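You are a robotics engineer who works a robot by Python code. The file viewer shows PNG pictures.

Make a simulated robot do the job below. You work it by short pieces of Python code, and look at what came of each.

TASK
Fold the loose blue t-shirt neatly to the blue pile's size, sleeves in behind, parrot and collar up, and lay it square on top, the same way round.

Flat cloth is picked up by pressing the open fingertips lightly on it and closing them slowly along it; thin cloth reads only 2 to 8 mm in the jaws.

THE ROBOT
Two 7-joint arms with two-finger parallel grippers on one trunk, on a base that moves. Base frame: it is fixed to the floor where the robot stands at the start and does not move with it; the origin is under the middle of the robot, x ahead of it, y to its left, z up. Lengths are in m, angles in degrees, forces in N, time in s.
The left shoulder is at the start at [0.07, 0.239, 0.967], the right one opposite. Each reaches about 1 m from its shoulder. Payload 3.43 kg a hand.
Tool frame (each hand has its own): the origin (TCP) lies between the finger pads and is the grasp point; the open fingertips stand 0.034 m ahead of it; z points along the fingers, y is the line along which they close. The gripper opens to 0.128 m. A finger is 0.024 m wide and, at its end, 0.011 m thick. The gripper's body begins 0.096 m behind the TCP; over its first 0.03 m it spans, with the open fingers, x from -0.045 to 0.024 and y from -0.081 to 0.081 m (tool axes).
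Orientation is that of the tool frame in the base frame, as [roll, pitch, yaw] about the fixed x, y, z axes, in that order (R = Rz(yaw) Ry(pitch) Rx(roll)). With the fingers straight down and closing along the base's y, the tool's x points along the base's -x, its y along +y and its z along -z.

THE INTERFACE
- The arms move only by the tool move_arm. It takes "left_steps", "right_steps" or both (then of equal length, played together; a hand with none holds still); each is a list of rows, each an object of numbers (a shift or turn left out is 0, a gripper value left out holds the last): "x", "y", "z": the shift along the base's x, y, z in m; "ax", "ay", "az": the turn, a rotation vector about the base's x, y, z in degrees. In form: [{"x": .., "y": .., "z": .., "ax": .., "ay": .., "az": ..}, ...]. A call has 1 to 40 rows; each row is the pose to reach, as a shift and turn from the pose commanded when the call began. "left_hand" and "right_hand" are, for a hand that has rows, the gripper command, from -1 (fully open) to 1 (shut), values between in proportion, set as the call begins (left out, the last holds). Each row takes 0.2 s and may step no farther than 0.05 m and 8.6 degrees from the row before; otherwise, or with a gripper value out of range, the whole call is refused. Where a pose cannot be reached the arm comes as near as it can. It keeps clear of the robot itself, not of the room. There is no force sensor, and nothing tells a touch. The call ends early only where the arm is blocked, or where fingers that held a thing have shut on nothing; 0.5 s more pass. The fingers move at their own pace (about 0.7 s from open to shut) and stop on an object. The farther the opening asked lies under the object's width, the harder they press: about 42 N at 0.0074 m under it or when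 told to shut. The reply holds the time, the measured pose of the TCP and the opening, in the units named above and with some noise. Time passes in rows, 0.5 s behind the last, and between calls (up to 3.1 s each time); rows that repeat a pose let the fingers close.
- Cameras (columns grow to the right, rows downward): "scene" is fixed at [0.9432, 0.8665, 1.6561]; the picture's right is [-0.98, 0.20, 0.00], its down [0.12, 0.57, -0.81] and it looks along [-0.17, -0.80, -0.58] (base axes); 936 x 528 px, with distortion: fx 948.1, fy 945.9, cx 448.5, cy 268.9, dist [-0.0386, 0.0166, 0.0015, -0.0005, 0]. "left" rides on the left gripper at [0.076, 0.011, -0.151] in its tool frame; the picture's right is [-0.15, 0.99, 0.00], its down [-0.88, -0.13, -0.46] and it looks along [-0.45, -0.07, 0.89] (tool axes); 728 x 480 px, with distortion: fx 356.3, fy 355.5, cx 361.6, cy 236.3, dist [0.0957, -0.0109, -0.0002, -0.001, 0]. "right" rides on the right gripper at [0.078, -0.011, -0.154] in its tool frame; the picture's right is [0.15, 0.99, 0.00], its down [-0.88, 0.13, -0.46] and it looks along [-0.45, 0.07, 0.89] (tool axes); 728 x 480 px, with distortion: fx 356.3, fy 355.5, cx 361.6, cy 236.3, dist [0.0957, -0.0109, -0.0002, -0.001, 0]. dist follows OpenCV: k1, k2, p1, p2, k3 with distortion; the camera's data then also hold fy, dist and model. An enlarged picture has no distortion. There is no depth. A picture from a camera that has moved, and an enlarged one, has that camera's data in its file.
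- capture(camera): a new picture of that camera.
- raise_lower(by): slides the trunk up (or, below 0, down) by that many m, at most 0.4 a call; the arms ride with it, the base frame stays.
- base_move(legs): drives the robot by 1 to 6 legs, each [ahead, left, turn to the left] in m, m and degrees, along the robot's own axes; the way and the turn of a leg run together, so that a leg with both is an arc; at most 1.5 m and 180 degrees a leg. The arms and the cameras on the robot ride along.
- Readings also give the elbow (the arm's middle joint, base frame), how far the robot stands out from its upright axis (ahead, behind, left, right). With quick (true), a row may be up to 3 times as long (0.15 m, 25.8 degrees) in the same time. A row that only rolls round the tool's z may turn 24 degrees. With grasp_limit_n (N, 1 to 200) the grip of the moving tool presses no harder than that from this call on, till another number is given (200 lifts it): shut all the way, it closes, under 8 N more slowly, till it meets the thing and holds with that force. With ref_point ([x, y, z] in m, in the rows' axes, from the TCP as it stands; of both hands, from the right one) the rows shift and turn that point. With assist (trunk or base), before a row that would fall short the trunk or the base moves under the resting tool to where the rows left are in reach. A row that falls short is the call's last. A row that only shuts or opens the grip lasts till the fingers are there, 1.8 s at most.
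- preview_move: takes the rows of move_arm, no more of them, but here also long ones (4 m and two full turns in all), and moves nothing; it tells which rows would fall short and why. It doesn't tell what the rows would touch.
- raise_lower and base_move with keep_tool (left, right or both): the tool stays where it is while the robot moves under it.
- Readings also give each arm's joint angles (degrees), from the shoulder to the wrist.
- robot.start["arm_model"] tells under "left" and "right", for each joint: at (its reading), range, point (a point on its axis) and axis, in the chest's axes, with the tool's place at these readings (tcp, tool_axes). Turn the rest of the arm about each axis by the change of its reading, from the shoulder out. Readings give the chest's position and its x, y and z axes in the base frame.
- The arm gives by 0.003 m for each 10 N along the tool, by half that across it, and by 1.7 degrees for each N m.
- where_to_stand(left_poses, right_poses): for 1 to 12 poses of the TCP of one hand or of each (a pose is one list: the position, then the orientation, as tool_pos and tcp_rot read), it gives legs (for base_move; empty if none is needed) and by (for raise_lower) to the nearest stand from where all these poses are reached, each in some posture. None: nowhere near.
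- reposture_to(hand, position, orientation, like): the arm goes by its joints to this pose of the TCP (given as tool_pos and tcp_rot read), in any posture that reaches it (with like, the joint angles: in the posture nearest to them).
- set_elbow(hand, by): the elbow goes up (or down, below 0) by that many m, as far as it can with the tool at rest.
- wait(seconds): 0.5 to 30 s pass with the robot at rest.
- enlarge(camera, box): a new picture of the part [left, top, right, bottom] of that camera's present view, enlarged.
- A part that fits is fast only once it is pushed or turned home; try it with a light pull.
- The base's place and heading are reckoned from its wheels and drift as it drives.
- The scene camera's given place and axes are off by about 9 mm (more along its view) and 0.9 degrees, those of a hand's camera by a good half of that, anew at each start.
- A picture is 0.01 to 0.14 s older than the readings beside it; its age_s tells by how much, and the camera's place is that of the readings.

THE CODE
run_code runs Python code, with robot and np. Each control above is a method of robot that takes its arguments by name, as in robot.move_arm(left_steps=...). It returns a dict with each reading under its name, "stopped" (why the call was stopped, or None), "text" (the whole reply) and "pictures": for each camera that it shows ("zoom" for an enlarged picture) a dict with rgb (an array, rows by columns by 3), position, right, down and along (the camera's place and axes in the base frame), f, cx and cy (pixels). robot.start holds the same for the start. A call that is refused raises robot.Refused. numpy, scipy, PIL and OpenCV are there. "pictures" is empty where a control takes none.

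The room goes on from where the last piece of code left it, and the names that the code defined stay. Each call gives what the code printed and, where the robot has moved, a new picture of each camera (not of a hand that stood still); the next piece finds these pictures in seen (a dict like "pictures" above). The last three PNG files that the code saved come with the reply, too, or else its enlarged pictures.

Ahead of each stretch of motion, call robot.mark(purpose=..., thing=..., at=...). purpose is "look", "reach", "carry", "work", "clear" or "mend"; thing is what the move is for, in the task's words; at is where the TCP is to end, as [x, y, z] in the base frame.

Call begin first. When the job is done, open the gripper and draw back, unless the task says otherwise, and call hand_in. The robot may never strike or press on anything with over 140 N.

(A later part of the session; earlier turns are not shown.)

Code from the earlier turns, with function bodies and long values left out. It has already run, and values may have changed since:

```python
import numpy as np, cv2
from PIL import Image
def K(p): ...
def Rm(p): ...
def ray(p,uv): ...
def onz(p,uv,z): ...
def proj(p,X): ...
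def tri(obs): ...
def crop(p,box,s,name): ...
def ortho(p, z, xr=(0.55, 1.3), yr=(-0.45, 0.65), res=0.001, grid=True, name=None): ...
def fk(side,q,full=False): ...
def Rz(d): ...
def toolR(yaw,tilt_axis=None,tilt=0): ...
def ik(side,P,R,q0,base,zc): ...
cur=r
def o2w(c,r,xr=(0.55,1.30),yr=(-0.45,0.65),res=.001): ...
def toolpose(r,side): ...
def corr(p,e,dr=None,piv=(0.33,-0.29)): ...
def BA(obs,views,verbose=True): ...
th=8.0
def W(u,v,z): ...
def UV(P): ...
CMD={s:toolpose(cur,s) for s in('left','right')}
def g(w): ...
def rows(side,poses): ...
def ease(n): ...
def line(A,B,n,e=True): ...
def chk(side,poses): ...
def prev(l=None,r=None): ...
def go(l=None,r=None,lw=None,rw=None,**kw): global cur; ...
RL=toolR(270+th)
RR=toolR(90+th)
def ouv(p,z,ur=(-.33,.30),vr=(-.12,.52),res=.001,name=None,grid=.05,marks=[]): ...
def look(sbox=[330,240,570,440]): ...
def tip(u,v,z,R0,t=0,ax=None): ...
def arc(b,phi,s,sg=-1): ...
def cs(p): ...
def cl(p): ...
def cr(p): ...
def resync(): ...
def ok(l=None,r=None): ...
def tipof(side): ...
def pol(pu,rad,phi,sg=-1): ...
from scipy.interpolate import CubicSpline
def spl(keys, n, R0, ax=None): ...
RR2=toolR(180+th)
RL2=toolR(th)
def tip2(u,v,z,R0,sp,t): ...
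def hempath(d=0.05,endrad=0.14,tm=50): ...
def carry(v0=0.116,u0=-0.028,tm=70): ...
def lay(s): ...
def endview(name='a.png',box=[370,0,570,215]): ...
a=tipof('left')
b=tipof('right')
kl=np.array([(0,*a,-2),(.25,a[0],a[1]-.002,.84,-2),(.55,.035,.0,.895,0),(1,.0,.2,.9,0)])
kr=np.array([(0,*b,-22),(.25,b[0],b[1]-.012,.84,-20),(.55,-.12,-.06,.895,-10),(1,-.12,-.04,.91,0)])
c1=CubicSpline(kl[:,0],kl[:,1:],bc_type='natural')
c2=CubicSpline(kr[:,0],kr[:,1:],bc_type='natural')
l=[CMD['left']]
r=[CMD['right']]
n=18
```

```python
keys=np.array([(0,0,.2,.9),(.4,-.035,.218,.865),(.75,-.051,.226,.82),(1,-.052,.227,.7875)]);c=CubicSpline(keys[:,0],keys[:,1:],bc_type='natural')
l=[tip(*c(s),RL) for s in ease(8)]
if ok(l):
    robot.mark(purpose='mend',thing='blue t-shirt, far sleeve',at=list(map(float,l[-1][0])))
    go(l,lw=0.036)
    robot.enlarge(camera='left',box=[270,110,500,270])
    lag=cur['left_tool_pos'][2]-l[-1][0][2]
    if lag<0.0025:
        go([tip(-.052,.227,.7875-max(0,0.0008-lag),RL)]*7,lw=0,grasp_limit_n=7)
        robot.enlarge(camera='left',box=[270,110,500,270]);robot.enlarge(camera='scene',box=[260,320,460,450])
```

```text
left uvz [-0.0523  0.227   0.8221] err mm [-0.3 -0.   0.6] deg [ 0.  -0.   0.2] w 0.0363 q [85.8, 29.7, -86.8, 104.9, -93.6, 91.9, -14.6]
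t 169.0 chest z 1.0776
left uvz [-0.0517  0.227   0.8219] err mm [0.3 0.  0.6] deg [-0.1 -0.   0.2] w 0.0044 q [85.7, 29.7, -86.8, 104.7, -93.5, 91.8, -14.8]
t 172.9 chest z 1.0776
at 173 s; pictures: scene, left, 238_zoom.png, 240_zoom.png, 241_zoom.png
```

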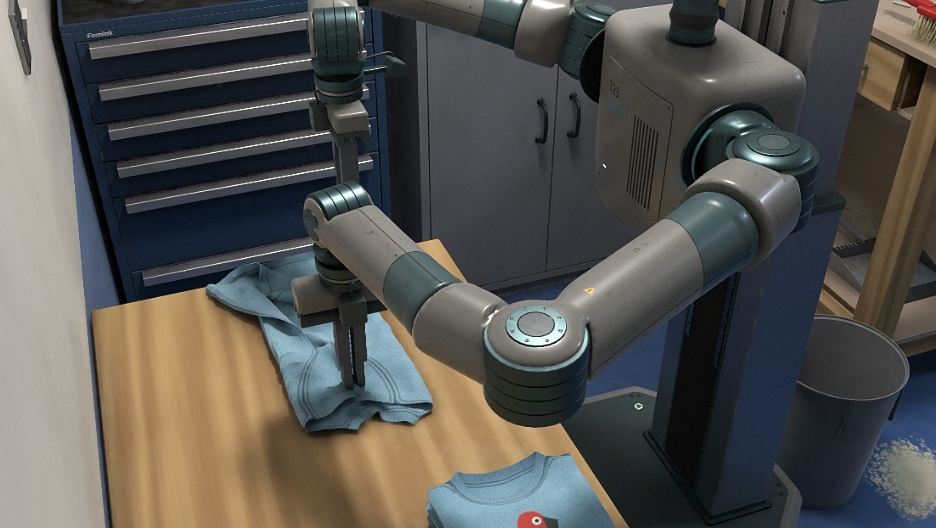

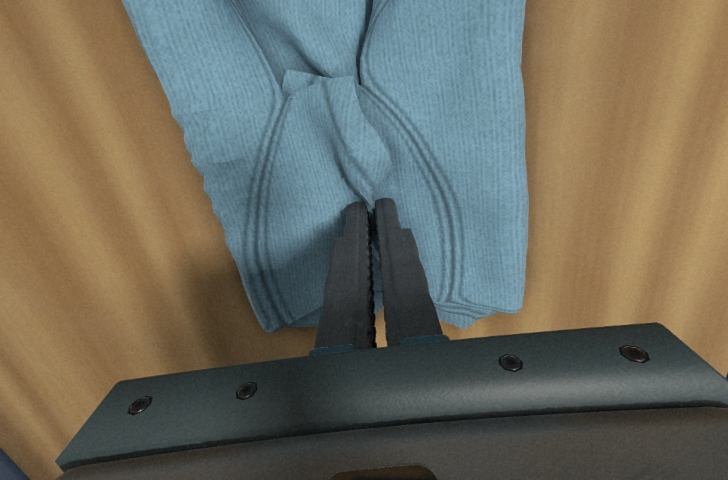

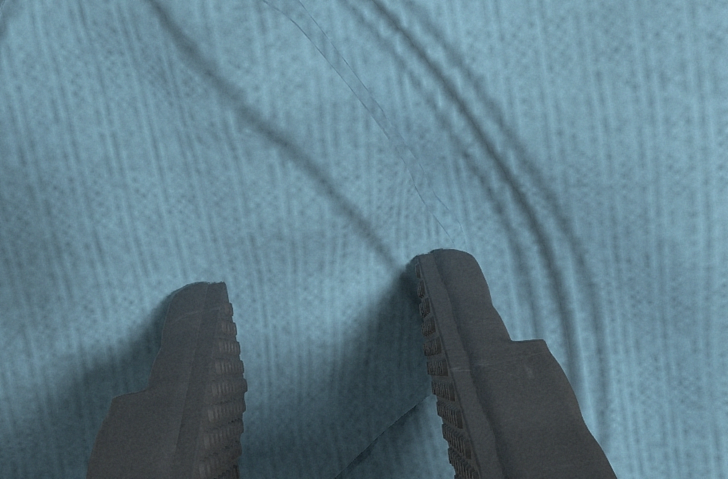

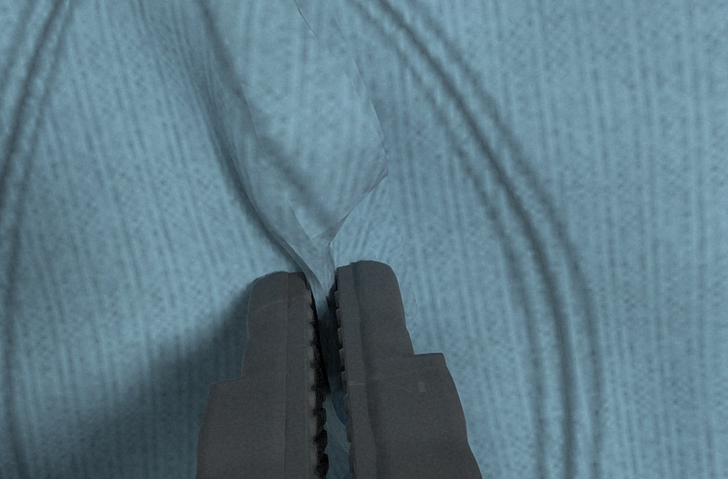

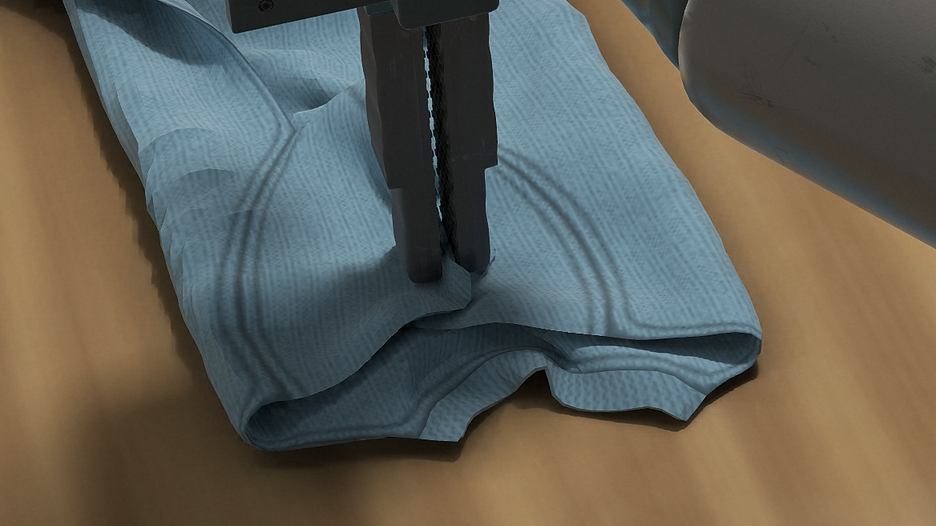

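```python
l=[CMD['left']]
for s in ease(11):
    phi=4+164*s; u,z=pol(0.04,0.092+.008*s,phi,-1)
    l.append(tip(u,0.227,z+.004*(1-s),RL,28*s**1.4))
if ok(l):
    robot.mark(purpose='mend',thing='blue t-shirt, open the far sleeve',at=list(map(float,l[-1][0])))
    go(l,lw=0,grasp_limit_n=25)
    Lk=robot.capture(camera='left')['pictures']['left'];Sk=robot.capture(camera='scene')['pictures']['scene']
    ouv(cl(Lk),0.785,ur=(-.2,.22),vr=(-.14,.42),res=.0007,name='a.png')
    ouv(cs(Sk),0.785,ur=(-.2,.22),vr=(-.14,.42),res=.0007,name='b.png')
```

```text
left hand would fall short: row 10, 11, 12 (row 10: the arm is stretched; short by 0.03 m and 3.0 degrees; no clear posture reaches the last pose from here; it does with the base 0.2 m ahead and 0.0 to the left; with assist the robot looks for a place from which the rows are in reach)
at 173 s; pictures: scene
```

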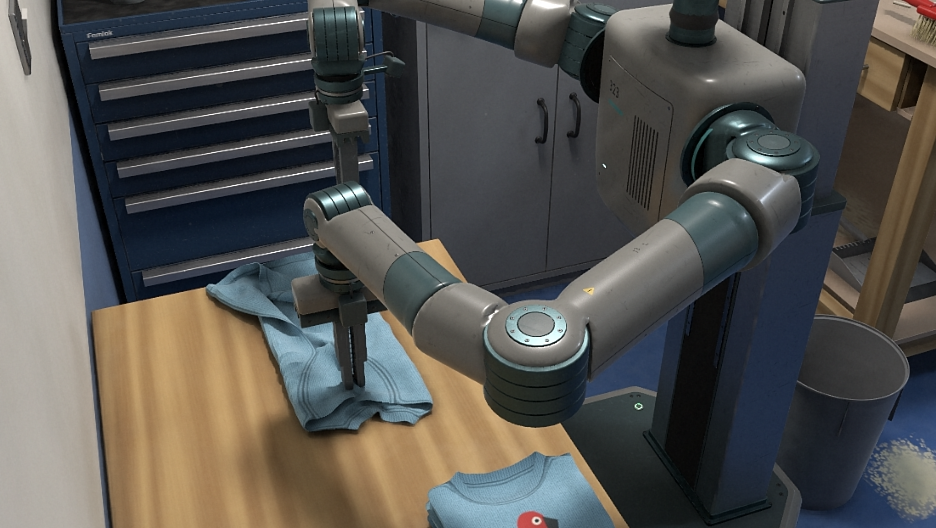

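```python
l=[CMD['left']]
for s in ease(11):
    phi=4+164*s; u,z=pol(0.04,0.092+.006*s,phi,-1)
    l.append(tip(u,0.227,z+.004*(1-s),RL,8*s))
if ok(l):
    robot.mark(purpose='mend',thing='blue t-shirt, open the far sleeve',at=list(map(float,l[-1][0])))
    go(l,lw=0,grasp_limit_n=25)
    Lk=robot.capture(camera='left')['pictures']['left'];Sk=robot.capture(camera='scene')['pictures']['scene']
    ouv(cl(Lk),0.785,ur=(-.2,.22),vr=(-.14,.42),res=.0007,name='a.png')
    ouv(cs(Sk),0.785,ur=(-.2,.22),vr=(-.14,.42),res=.0007,name='b.png')
```

```text
left uvz [0.1403 0.2273 0.8354] err mm [-0.3  0.3 -0.6] deg [ 0.3 -0.2 -0.1] w 0.0041 q [88.6, 7.3, -86.6, 40.0, -89.5, 97.5, -56.9]
t 176.5 chest z 1.0775
at 177 s; pictures: scene, left, a.png, b.png
```

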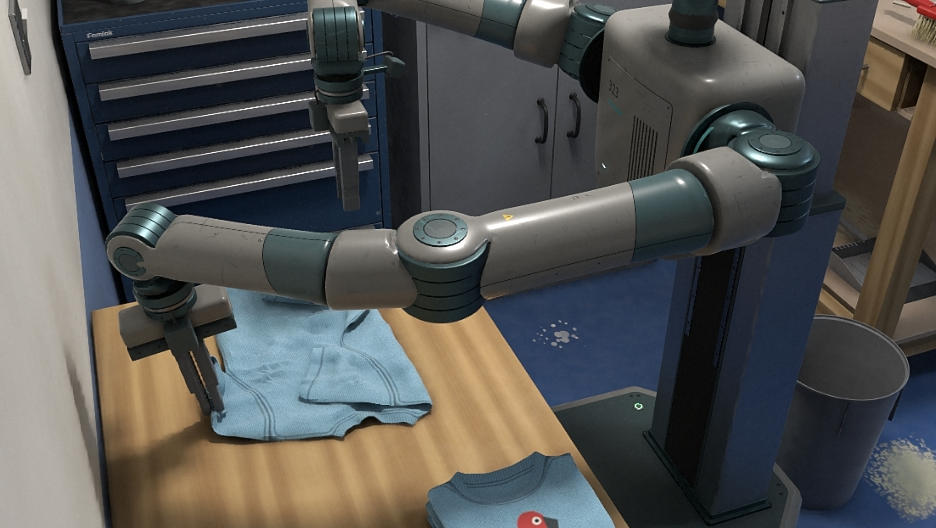

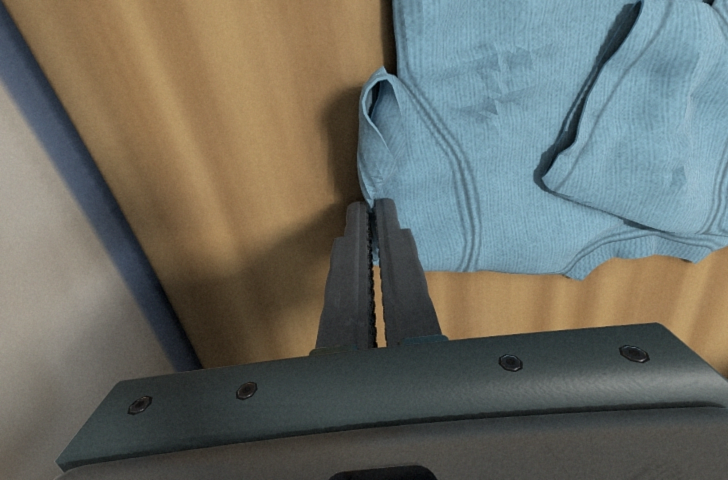

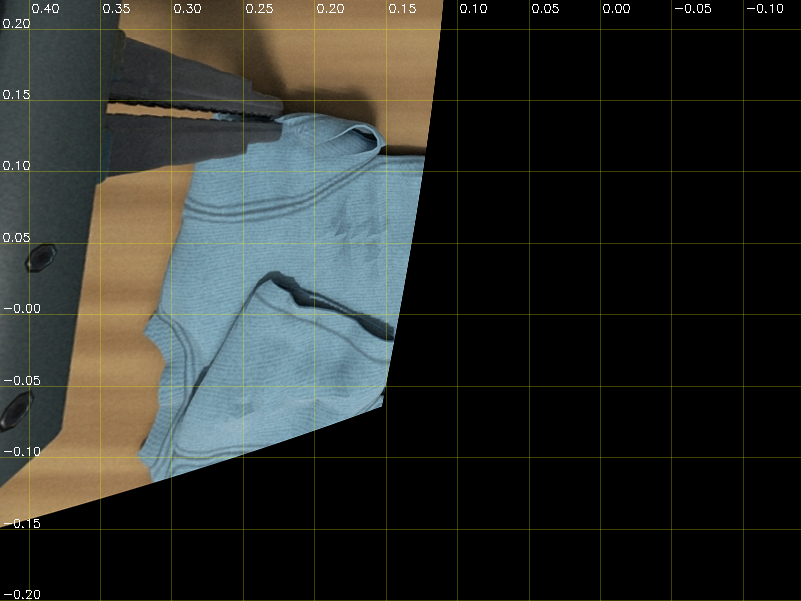

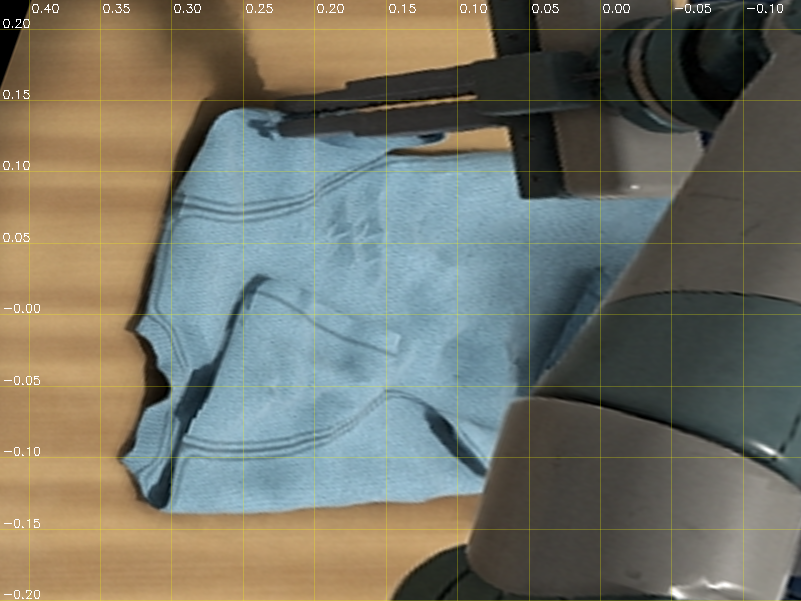

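```python
keys=np.array([(0,-.12,-.04,.91,0),(.5,-.119,.13,.875,-27),(.82,-.118,.225,.83,-42),(1,-.118,.24,.793,-45)]);c=CubicSpline(keys[:,0],keys[:,1:],bc_type='natural')
r=[tip2(*c(s)[:3],RR2,0,c(s)[3]) for s in ease(12)]
a=tipof('left')
l2=[tip(a[0]+.016*min(1,s*1.5),a[1]+.085*s,a[2],RL,8-6*s) for s in ease(8)];r2=[tip2(-.118,.24+.085*s,.793,RR2,0,-45) for s in ease(8)]
t=robot.preview_move(left_steps=rows('left',[CMD['left']]*12+l2),right_steps=rows('right',r+r2))['text'];print(t)
if t.startswith('every') and ok(None,r):
    robot.mark(purpose='mend',thing='blue t-shirt, near shoulder',at=list(map(float,r[-1][0])))
    go(None,r,rw=0.013)
```

```text
every row is in reach
right uvz [-0.1188  0.2163  0.8203] err mm [-0.8  0.4  3.3] deg [ 0.2 -0.1 -0.4] w 0.0141 q [75.2, 27.0, -85.6, 113.8, -99.7, 48.0, -95.2]
t 179.7 chest z 1.077
at 180 s; pictures: scene, right
```

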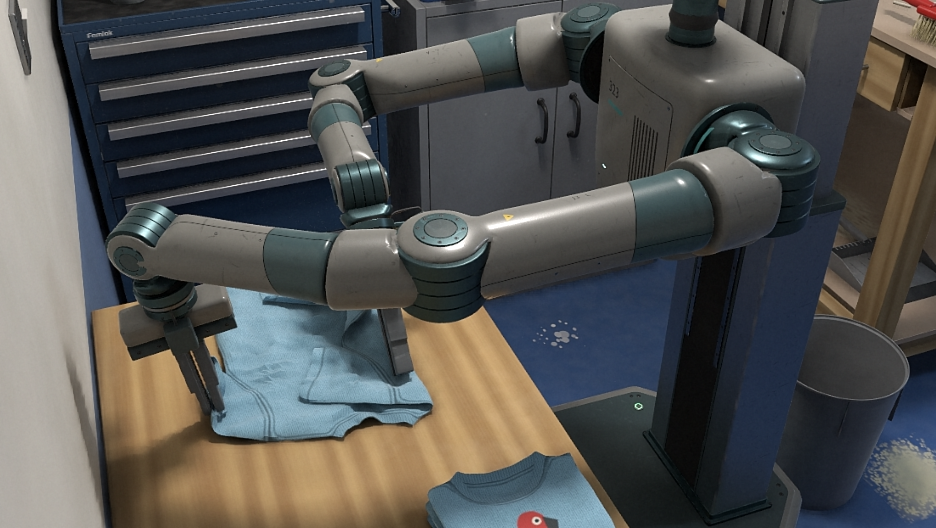

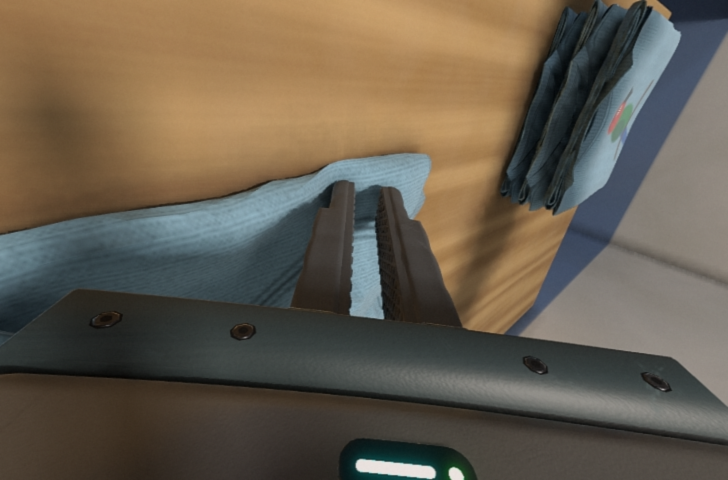

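```python
r2=[tip2(-.118,.24+.085*s,.7945,RR2,0,-45) for s in ease(8)]
if ok(l2,r2):
    robot.mark(purpose='mend',thing='blue t-shirt, slide it back and spread the collar',at=list(map(float,l2[-1][0])))
    go(l2,r2)
    Lk=robot.capture(camera='left')['pictures']['left'];Sk=robot.capture(camera='scene')['pictures']['scene']
    ouv(cl(Lk),0.785,ur=(-.2,.22),vr=(-.1,.5),res=.0007,name='a.png')
    ouv(cs(Sk),0.785,ur=(-.2,.22),vr=(-.1,.5),res=.0007,name='b.png')
```

```text
left uvz [0.1525 0.3119 0.8366] err mm [-0.6 -0.1  0.2] deg [0.1 0.2 0.1] w 0.0041 q [88.8, 18.3, -86.8, 50.5, -91.8, 93.1, -57.4]
right uvz [-0.1185  0.3022  0.8207] err mm [-0.5  1.3  2.2] deg [ 0.3 -0.2 -0.3] w 0.0141 q [75.8, 15.6, -86.5, 106.8, -104.1, 48.3, -89.3]
t 182.7 chest z 1.0767
at 183 s; pictures: scene, right, left, a.png, b.png
```

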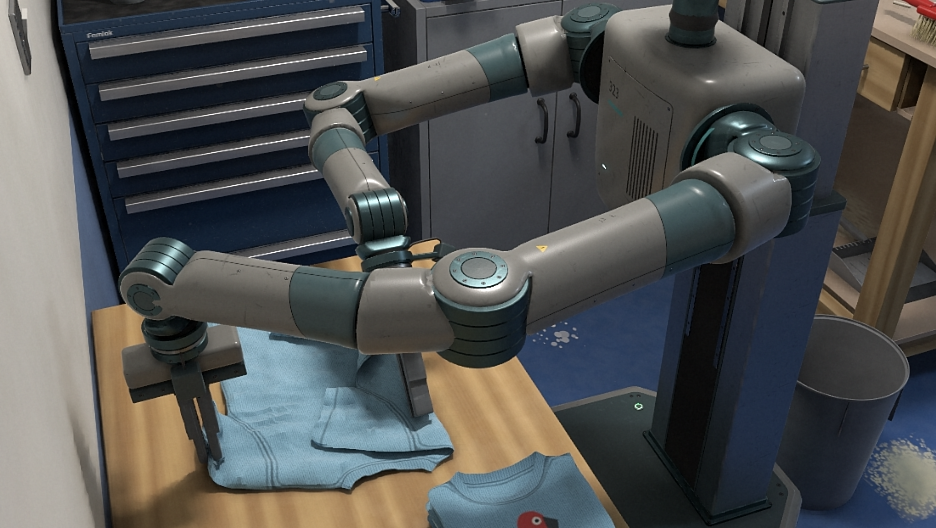

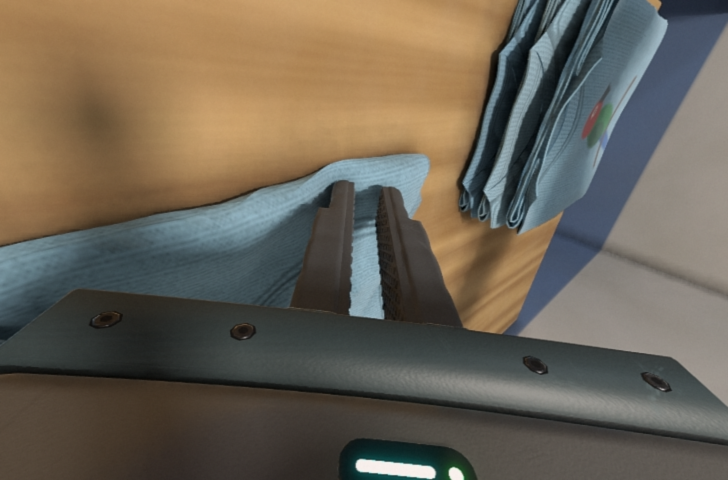

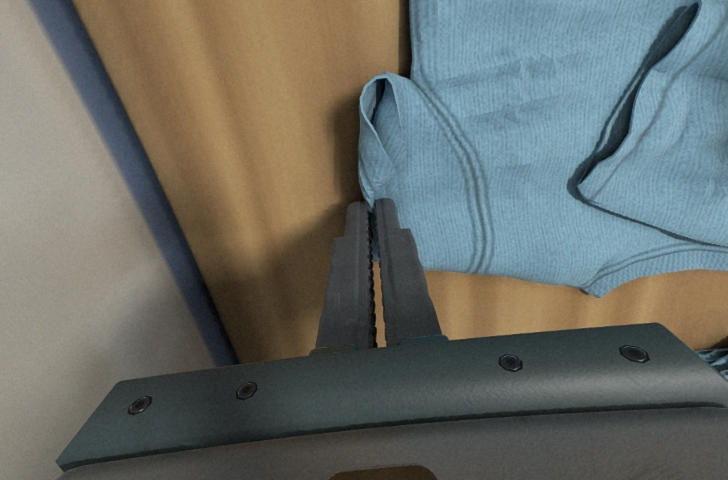

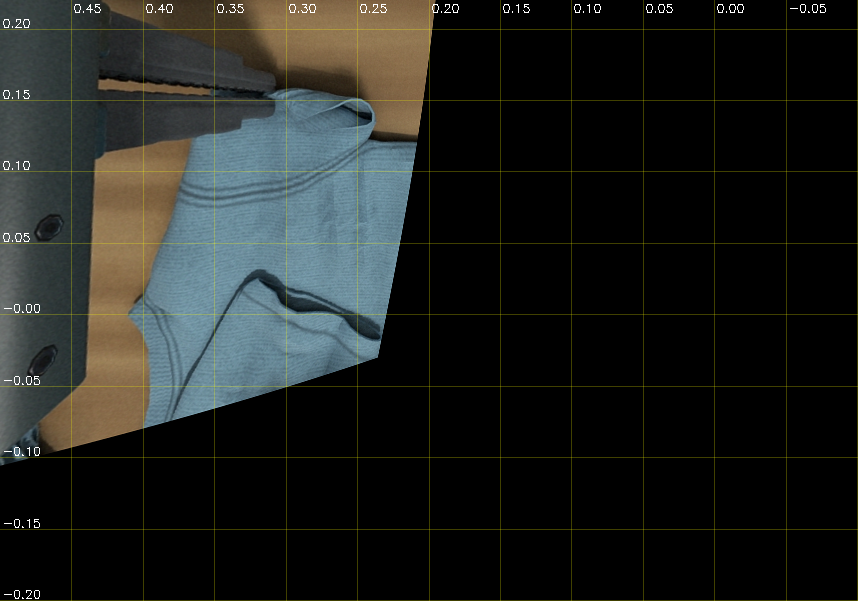

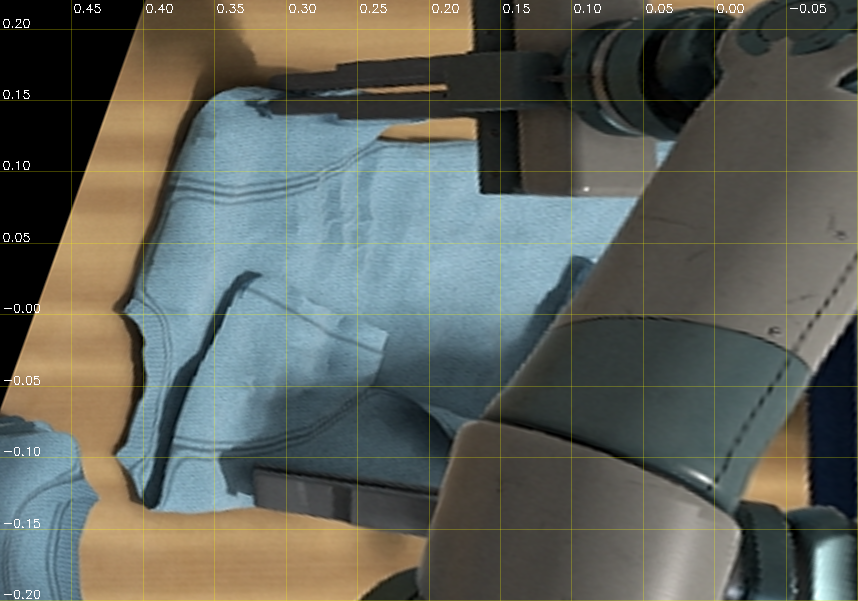

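```python
keys=np.array([(0,-.118,.325,.7945,-45),(.2,-.118,.312,.83,-42),(.55,-.095,.19,.89,-24),(1,-.05,.045,.90,0)]);c=CubicSpline(keys[:,0],keys[:,1:],bc_type='natural')
r=[tip2(*c(s)[:3],RR2,0,c(s)[3]) for s in ease(11)]
if ok(None,r):
    robot.mark(purpose='mend',thing='blue t-shirt, hem',at=list(map(float,r[-1][0])))
    go(None,r)
    Rk=robot.capture(camera='right')['pictures']['right'];Sk=robot.capture(camera='scene')['pictures']['scene']
    ouv(cr(Rk),0.795,ur=(-.2,.18),vr=(-.1,.3),res=.0005,name='a.png')
    Image.fromarray(robot.enlarge(camera='right',box=[200,20,620,320])['pictures']['zoom']['rgb']).save('b.png')
```

```text
right uvz [-0.0501  0.0459  0.9334] err mm [-0.1  0.9 -0.6] deg [ 0.2  0.  -0.1] w 0.0144 q [101.8, 25.3, -91.5, 100.9, -79.1, 91.2, -104.5]
t 185.4 chest z 1.076
at 185 s; pictures: scene, right, a.png, b.png
```

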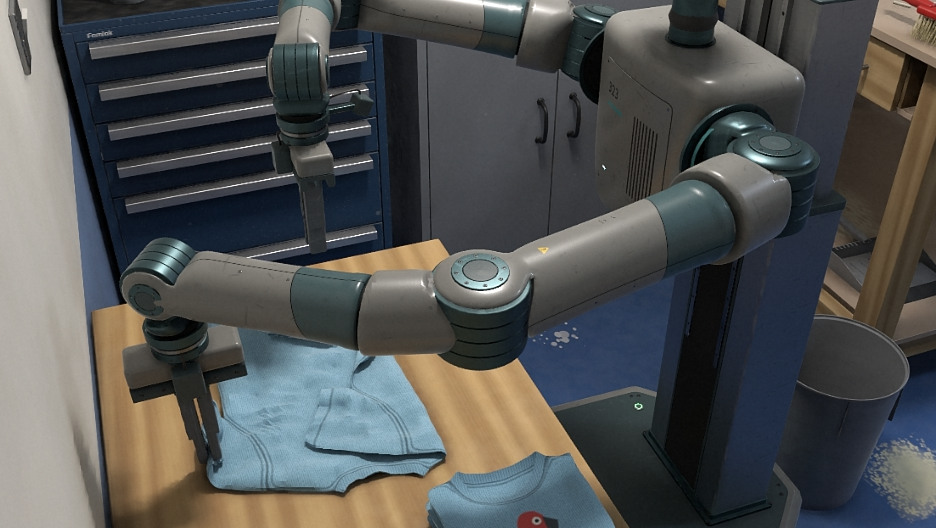

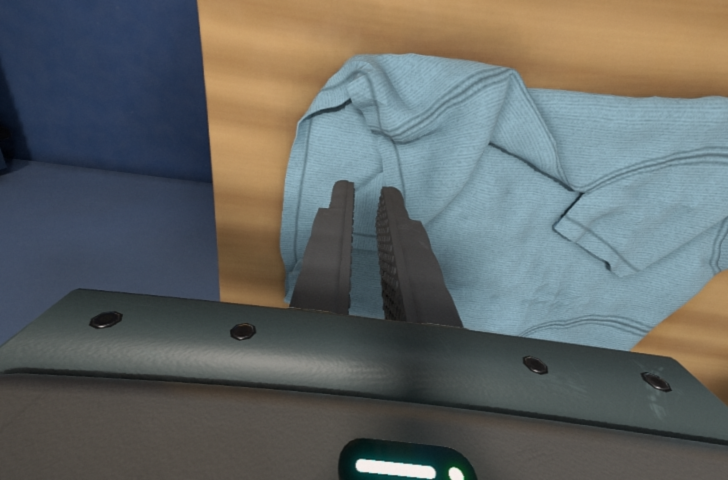

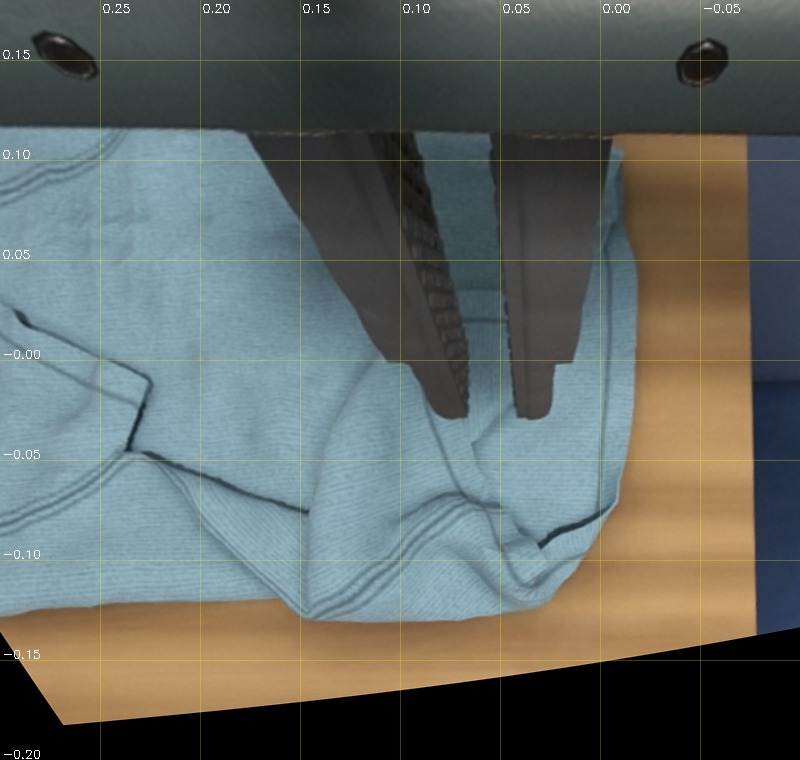

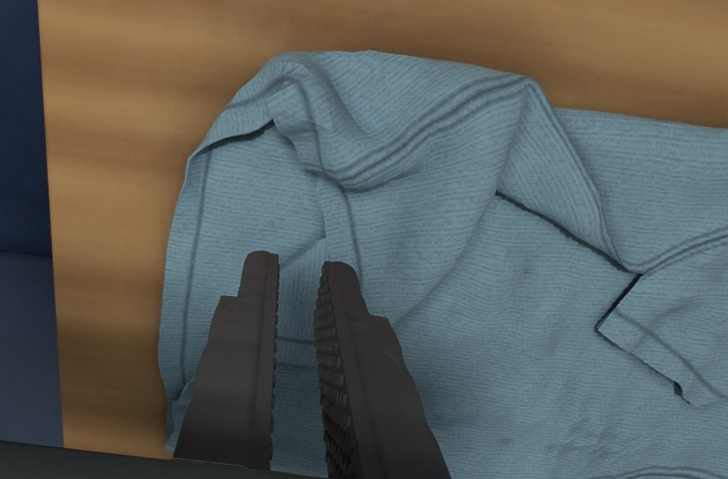

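```python
r=line(CMD['right'],tip(-0.074,0.07,0.85,RR),14)
if ok(None,r):
    robot.mark(purpose='mend',thing='blue t-shirt, near hem corner',at=list(map(float,r[-1][0])))
    go(None,r,rw=0.045)
    Rm2=robot.capture(camera='right')['pictures']['right']
    ouv(cr(Rm2),0.795,ur=(-.2,.18),vr=(-.1,.3),res=.0005,name='a.png')
    Image.fromarray(robot.enlarge(camera='right',box=[230,30,620,320])['pictures']['zoom']['rgb']).save('b.png')
```

```text
right uvz [-0.0745  0.071   0.8838] err mm [-0.5  1.  -0.2] deg [-0.2  0.1 -0. ] w 0.0455 q [102.5, 22.6, -99.3, 105.1, -80.1, 82.9, -9.2]
t 189.1 chest z 1.076
at 189 s; pictures: scene, right, a.png, b.png
```

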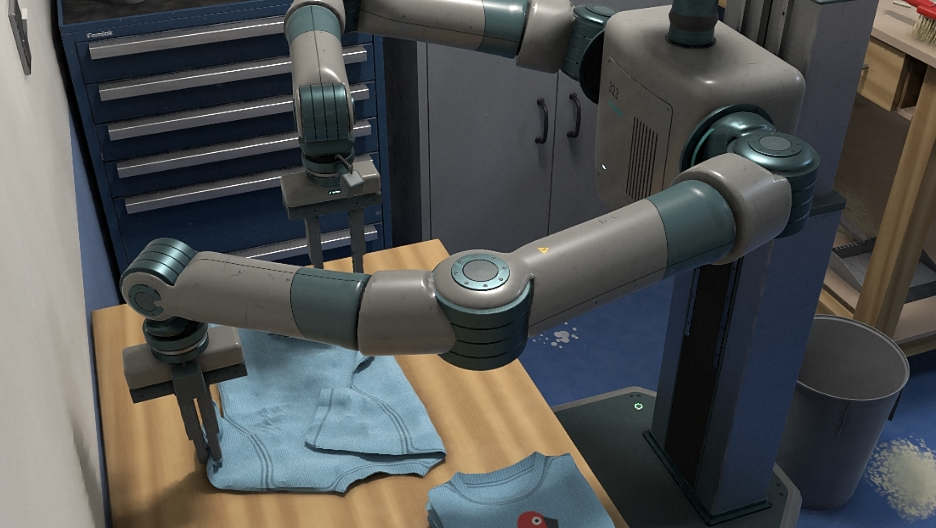

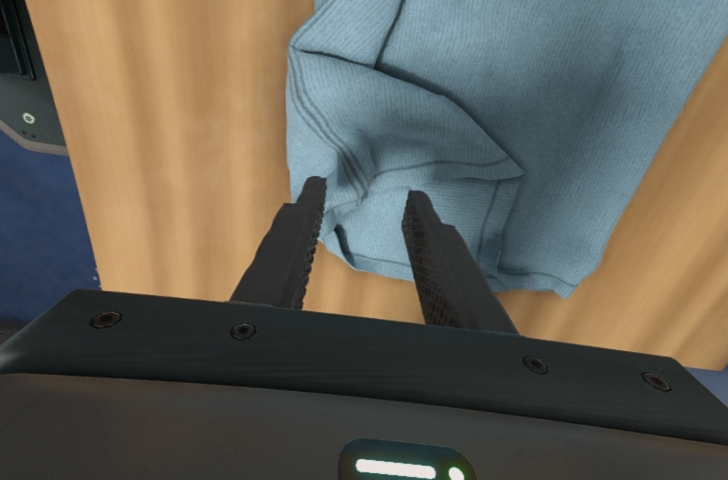

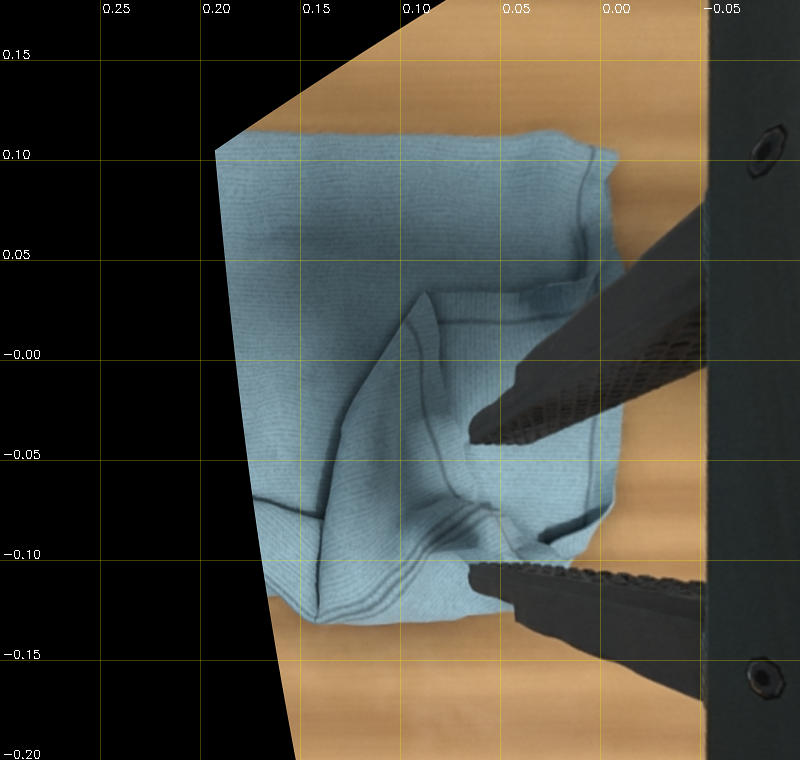

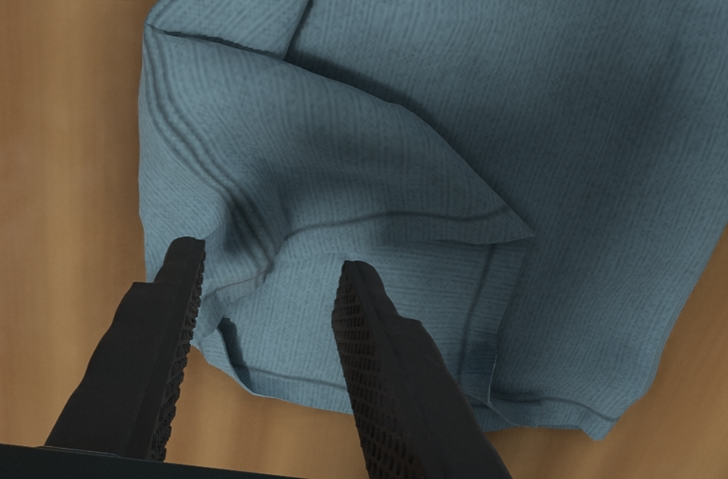

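```python
r=line(CMD['right'],tip(-0.0745,0.066,0.7852,RR),6)
if ok(None,r):
    robot.mark(purpose='mend',thing='blue t-shirt, near hem corner',at=list(map(float,r[-1][0])))
    go(None,r,rw=0.04)
    robot.enlarge(camera='right',box=[250,100,490,280])
    lag=cur['right_tool_pos'][2]-r[-1][0][2]
    go(None,[tip(-0.0745,0.066,0.7852+max(0,lag),RR)]*7,rw=0,grasp_limit_n=7)
    robot.enlarge(camera='right',box=[250,100,490,280])
```

```text
right uvz [-0.0751  0.066   0.8186] err mm [-0.6  0.  -0.6] deg [-0.1  0.2 -0. ] w 0.0396 q [97.0, 22.9, -102.3, 105.9, -86.4, 79.2, -8.3]
t 190.9 chest z 1.0761
right uvz [-0.0746  0.0662  0.8191] err mm [-0.1  0.2 -0.1] deg [-0.3  0.3 -0. ] w 0.0026 q [97.0, 22.8, -102.2, 105.6, -86.3, 79.5, -8.5]
t 194.7 chest z 1.076
at 195 s; pictures: scene, right, 272_zoom.png, 274_zoom.png
```

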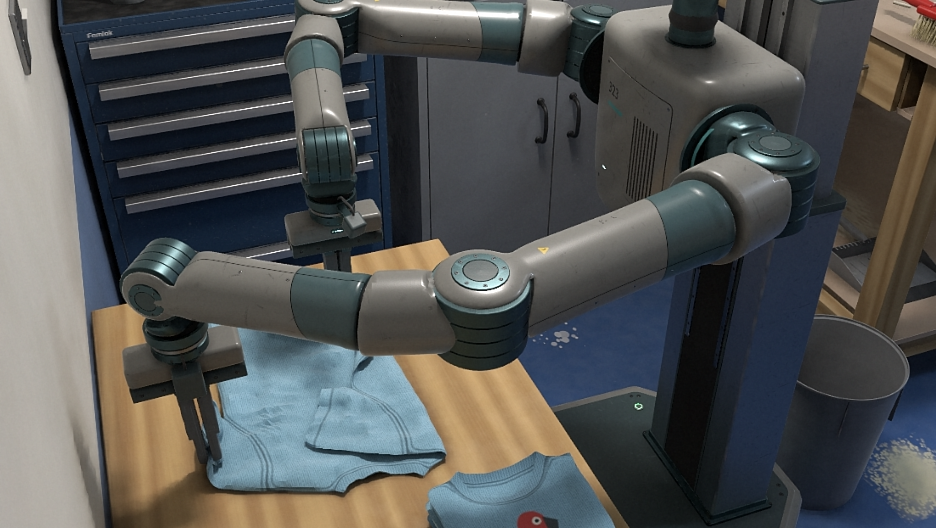

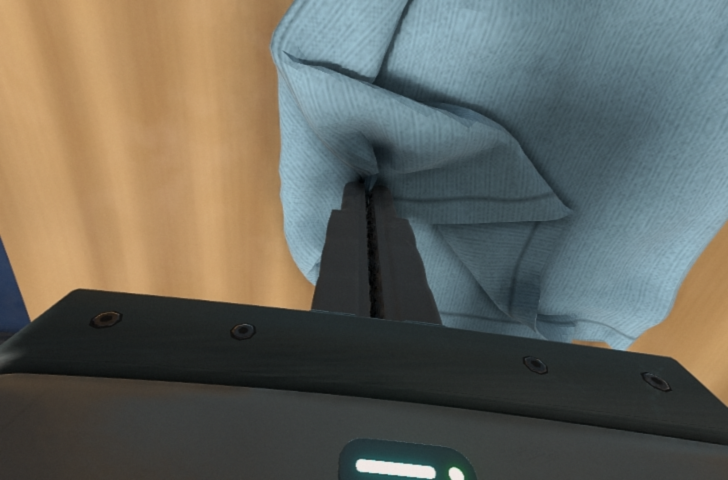

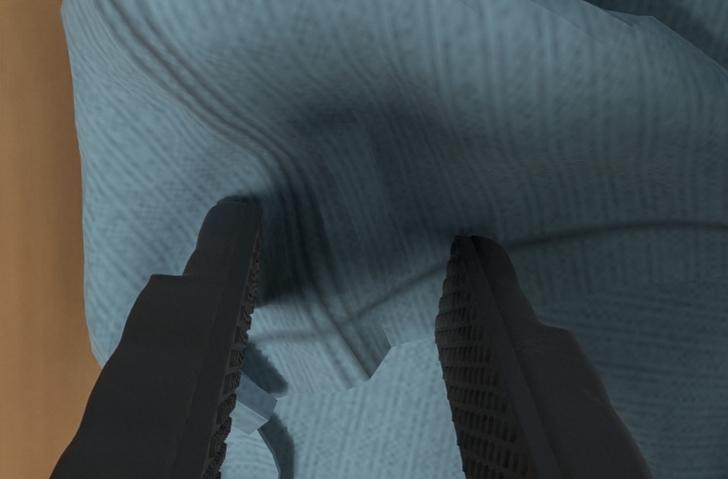

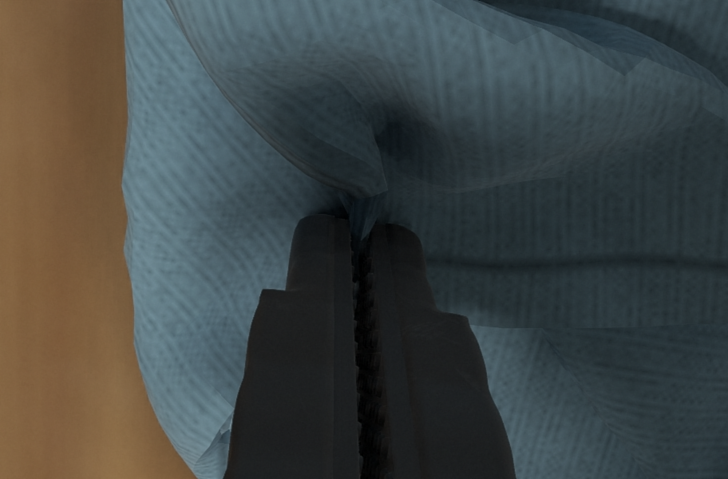

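```python
keys=np.array([(0,-.0745,.066,.7852,0),(.2,-.076,.05,.815,0),(.48,-.092,.008,.838,-4),(.78,-.14,.01,.835,-14),(1,-.172,.021,.82,-24)]);c=CubicSpline(keys[:,0],keys[:,1:],bc_type='natural')
r=[CMD['right']]+[tip(*c(s)[:3],RR,c(s)[3]) for s in ease(11)]
if ok(None,r):
    robot.mark(purpose='mend',thing='blue t-shirt, pull the hem straight',at=list(map(float,r[-1][0])))
    go(None,r,rw=0,grasp_limit_n=25)
    Rm2=robot.capture(camera='right')['pictures']['right']
    ouv(cr(Rm2),0.785,ur=(-.25,.18),vr=(-.1,.3),res=.0006,name='a.png')
```

```text
right uvz [-0.1857  0.0212  0.8507] err mm [ 0.2  0.2 -0.4] deg [-0.4  0.2 -0. ] w 0.0026 q [102.6, 27.2, -105.4, 143.8, -112.5, 86.6, 28.4]
t 197.6 chest z 1.0766
at 198 s; pictures: scene, right, a.png
```

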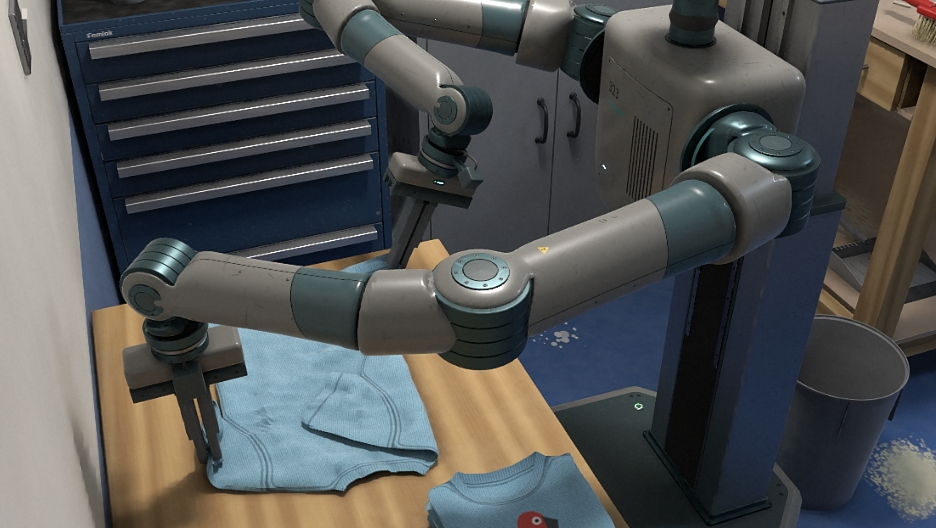

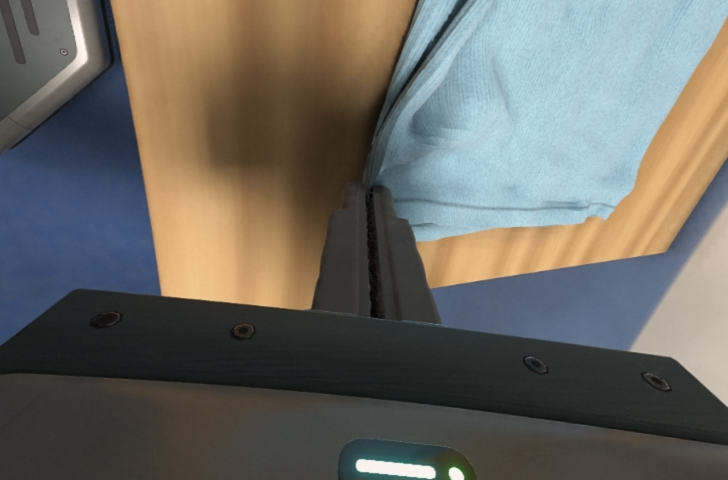

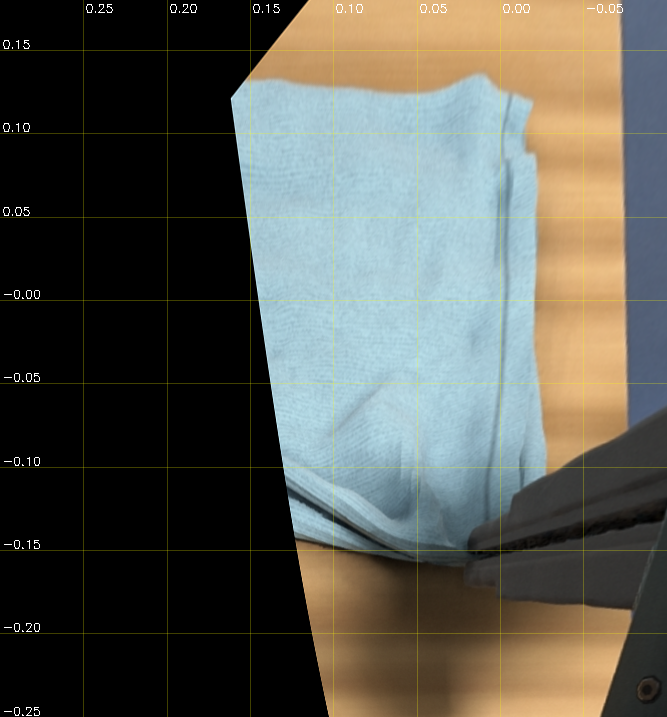

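```python
Sk=robot.capture(camera='scene')['pictures']['scene']
ouv(cs(Sk),0.787,ur=(-.2,.22),vr=(.05,.5),res=.0006,name='a.png')
Image.fromarray(robot.enlarge(camera='scene',box=[260,330,470,500])['pictures']['zoom']['rgb']).save('b.png')
Image.fromarray(robot.enlarge(camera='right',box=[340,0,660,270])['pictures']['zoom']['rgb']).save('c.png')
```

```text
at 198 s; pictures: a.png, b.png, c.png
```

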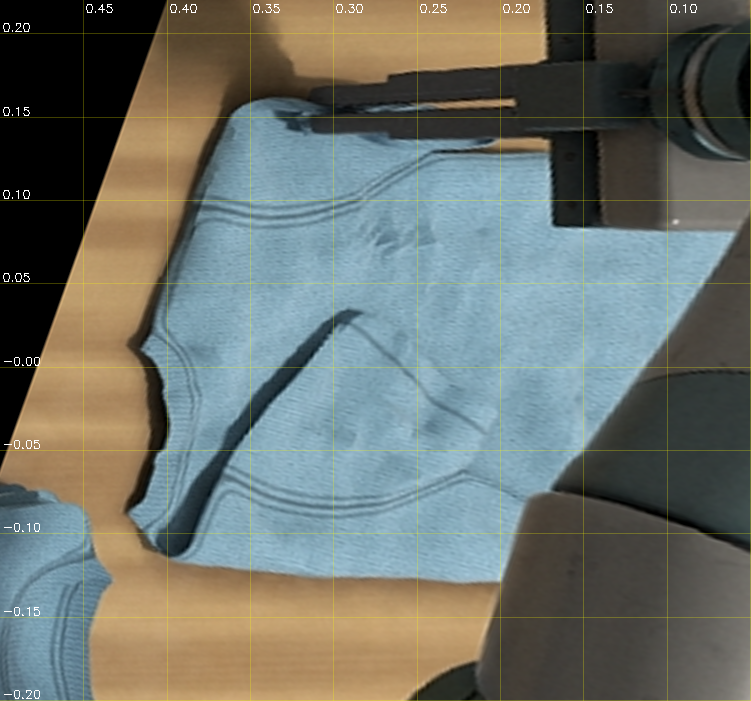

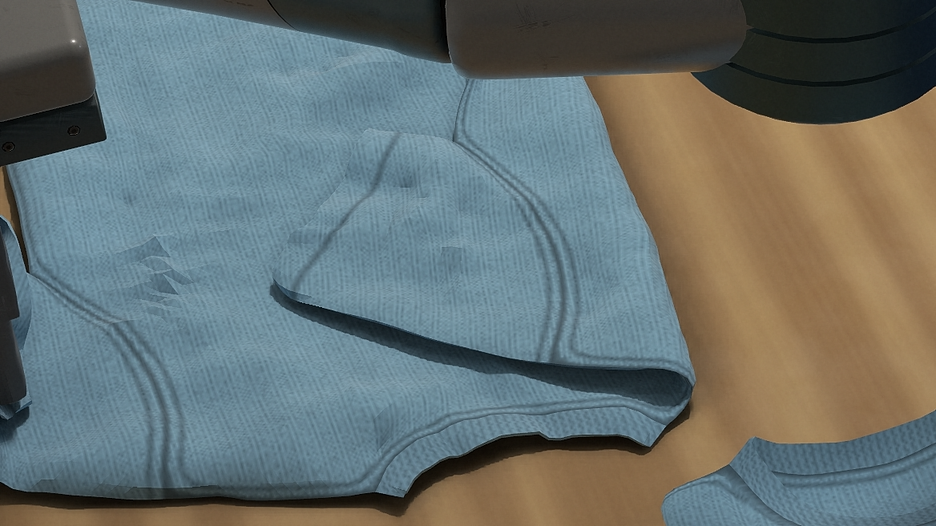

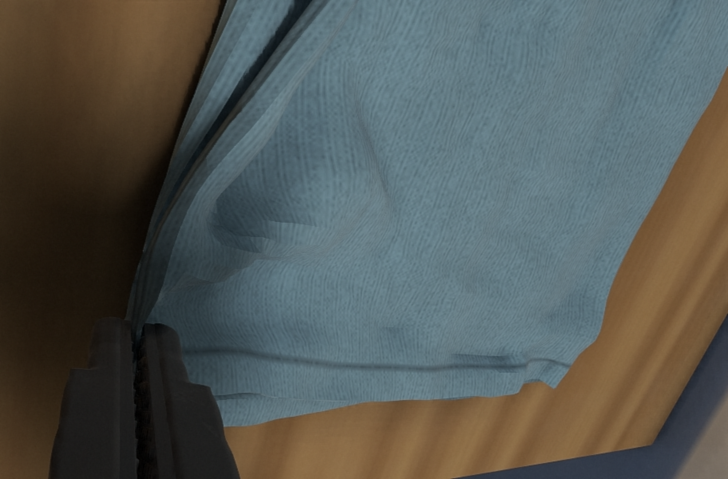

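```python
r=[]
for s in ease(12):
    phi=45+117*s; u,z=pol(-0.134,0.054+.002*s,phi,-1)
    r.append(tip(u,0.021-0.022*min(1,s*1.15),z+.004*s,RR,-24+69*s))
if ok(None,r):
    robot.mark(purpose='work',thing='blue t-shirt, fold the near hem corner in',at=list(map(float,r[-1][0])))
    go(None,r)
    Rm2=robot.capture(camera='right')['pictures']['right'];Sk=robot.capture(camera='scene')['pictures']['scene']
    ouv(cr(Rm2),0.789,ur=(-.25,.18),vr=(-.1,.3),res=.0006,name='a.png')
    ouv(cs(Sk),0.787,ur=(-.2,.22),vr=(-.05,.5),res=.0007,name='b.png')
```

```text
right uvz [-0.0574 -0.001   0.8268] err mm [-0.7 -0.  -0.5] deg [ 0.  -0.2  0.2] w 0.0026 q [90.1, 17.4, -104.0, 64.8, -51.6, 108.5, -42.0]
t 200.5 chest z 1.0756
at 201 s; pictures: scene, right, a.png, b.png
```

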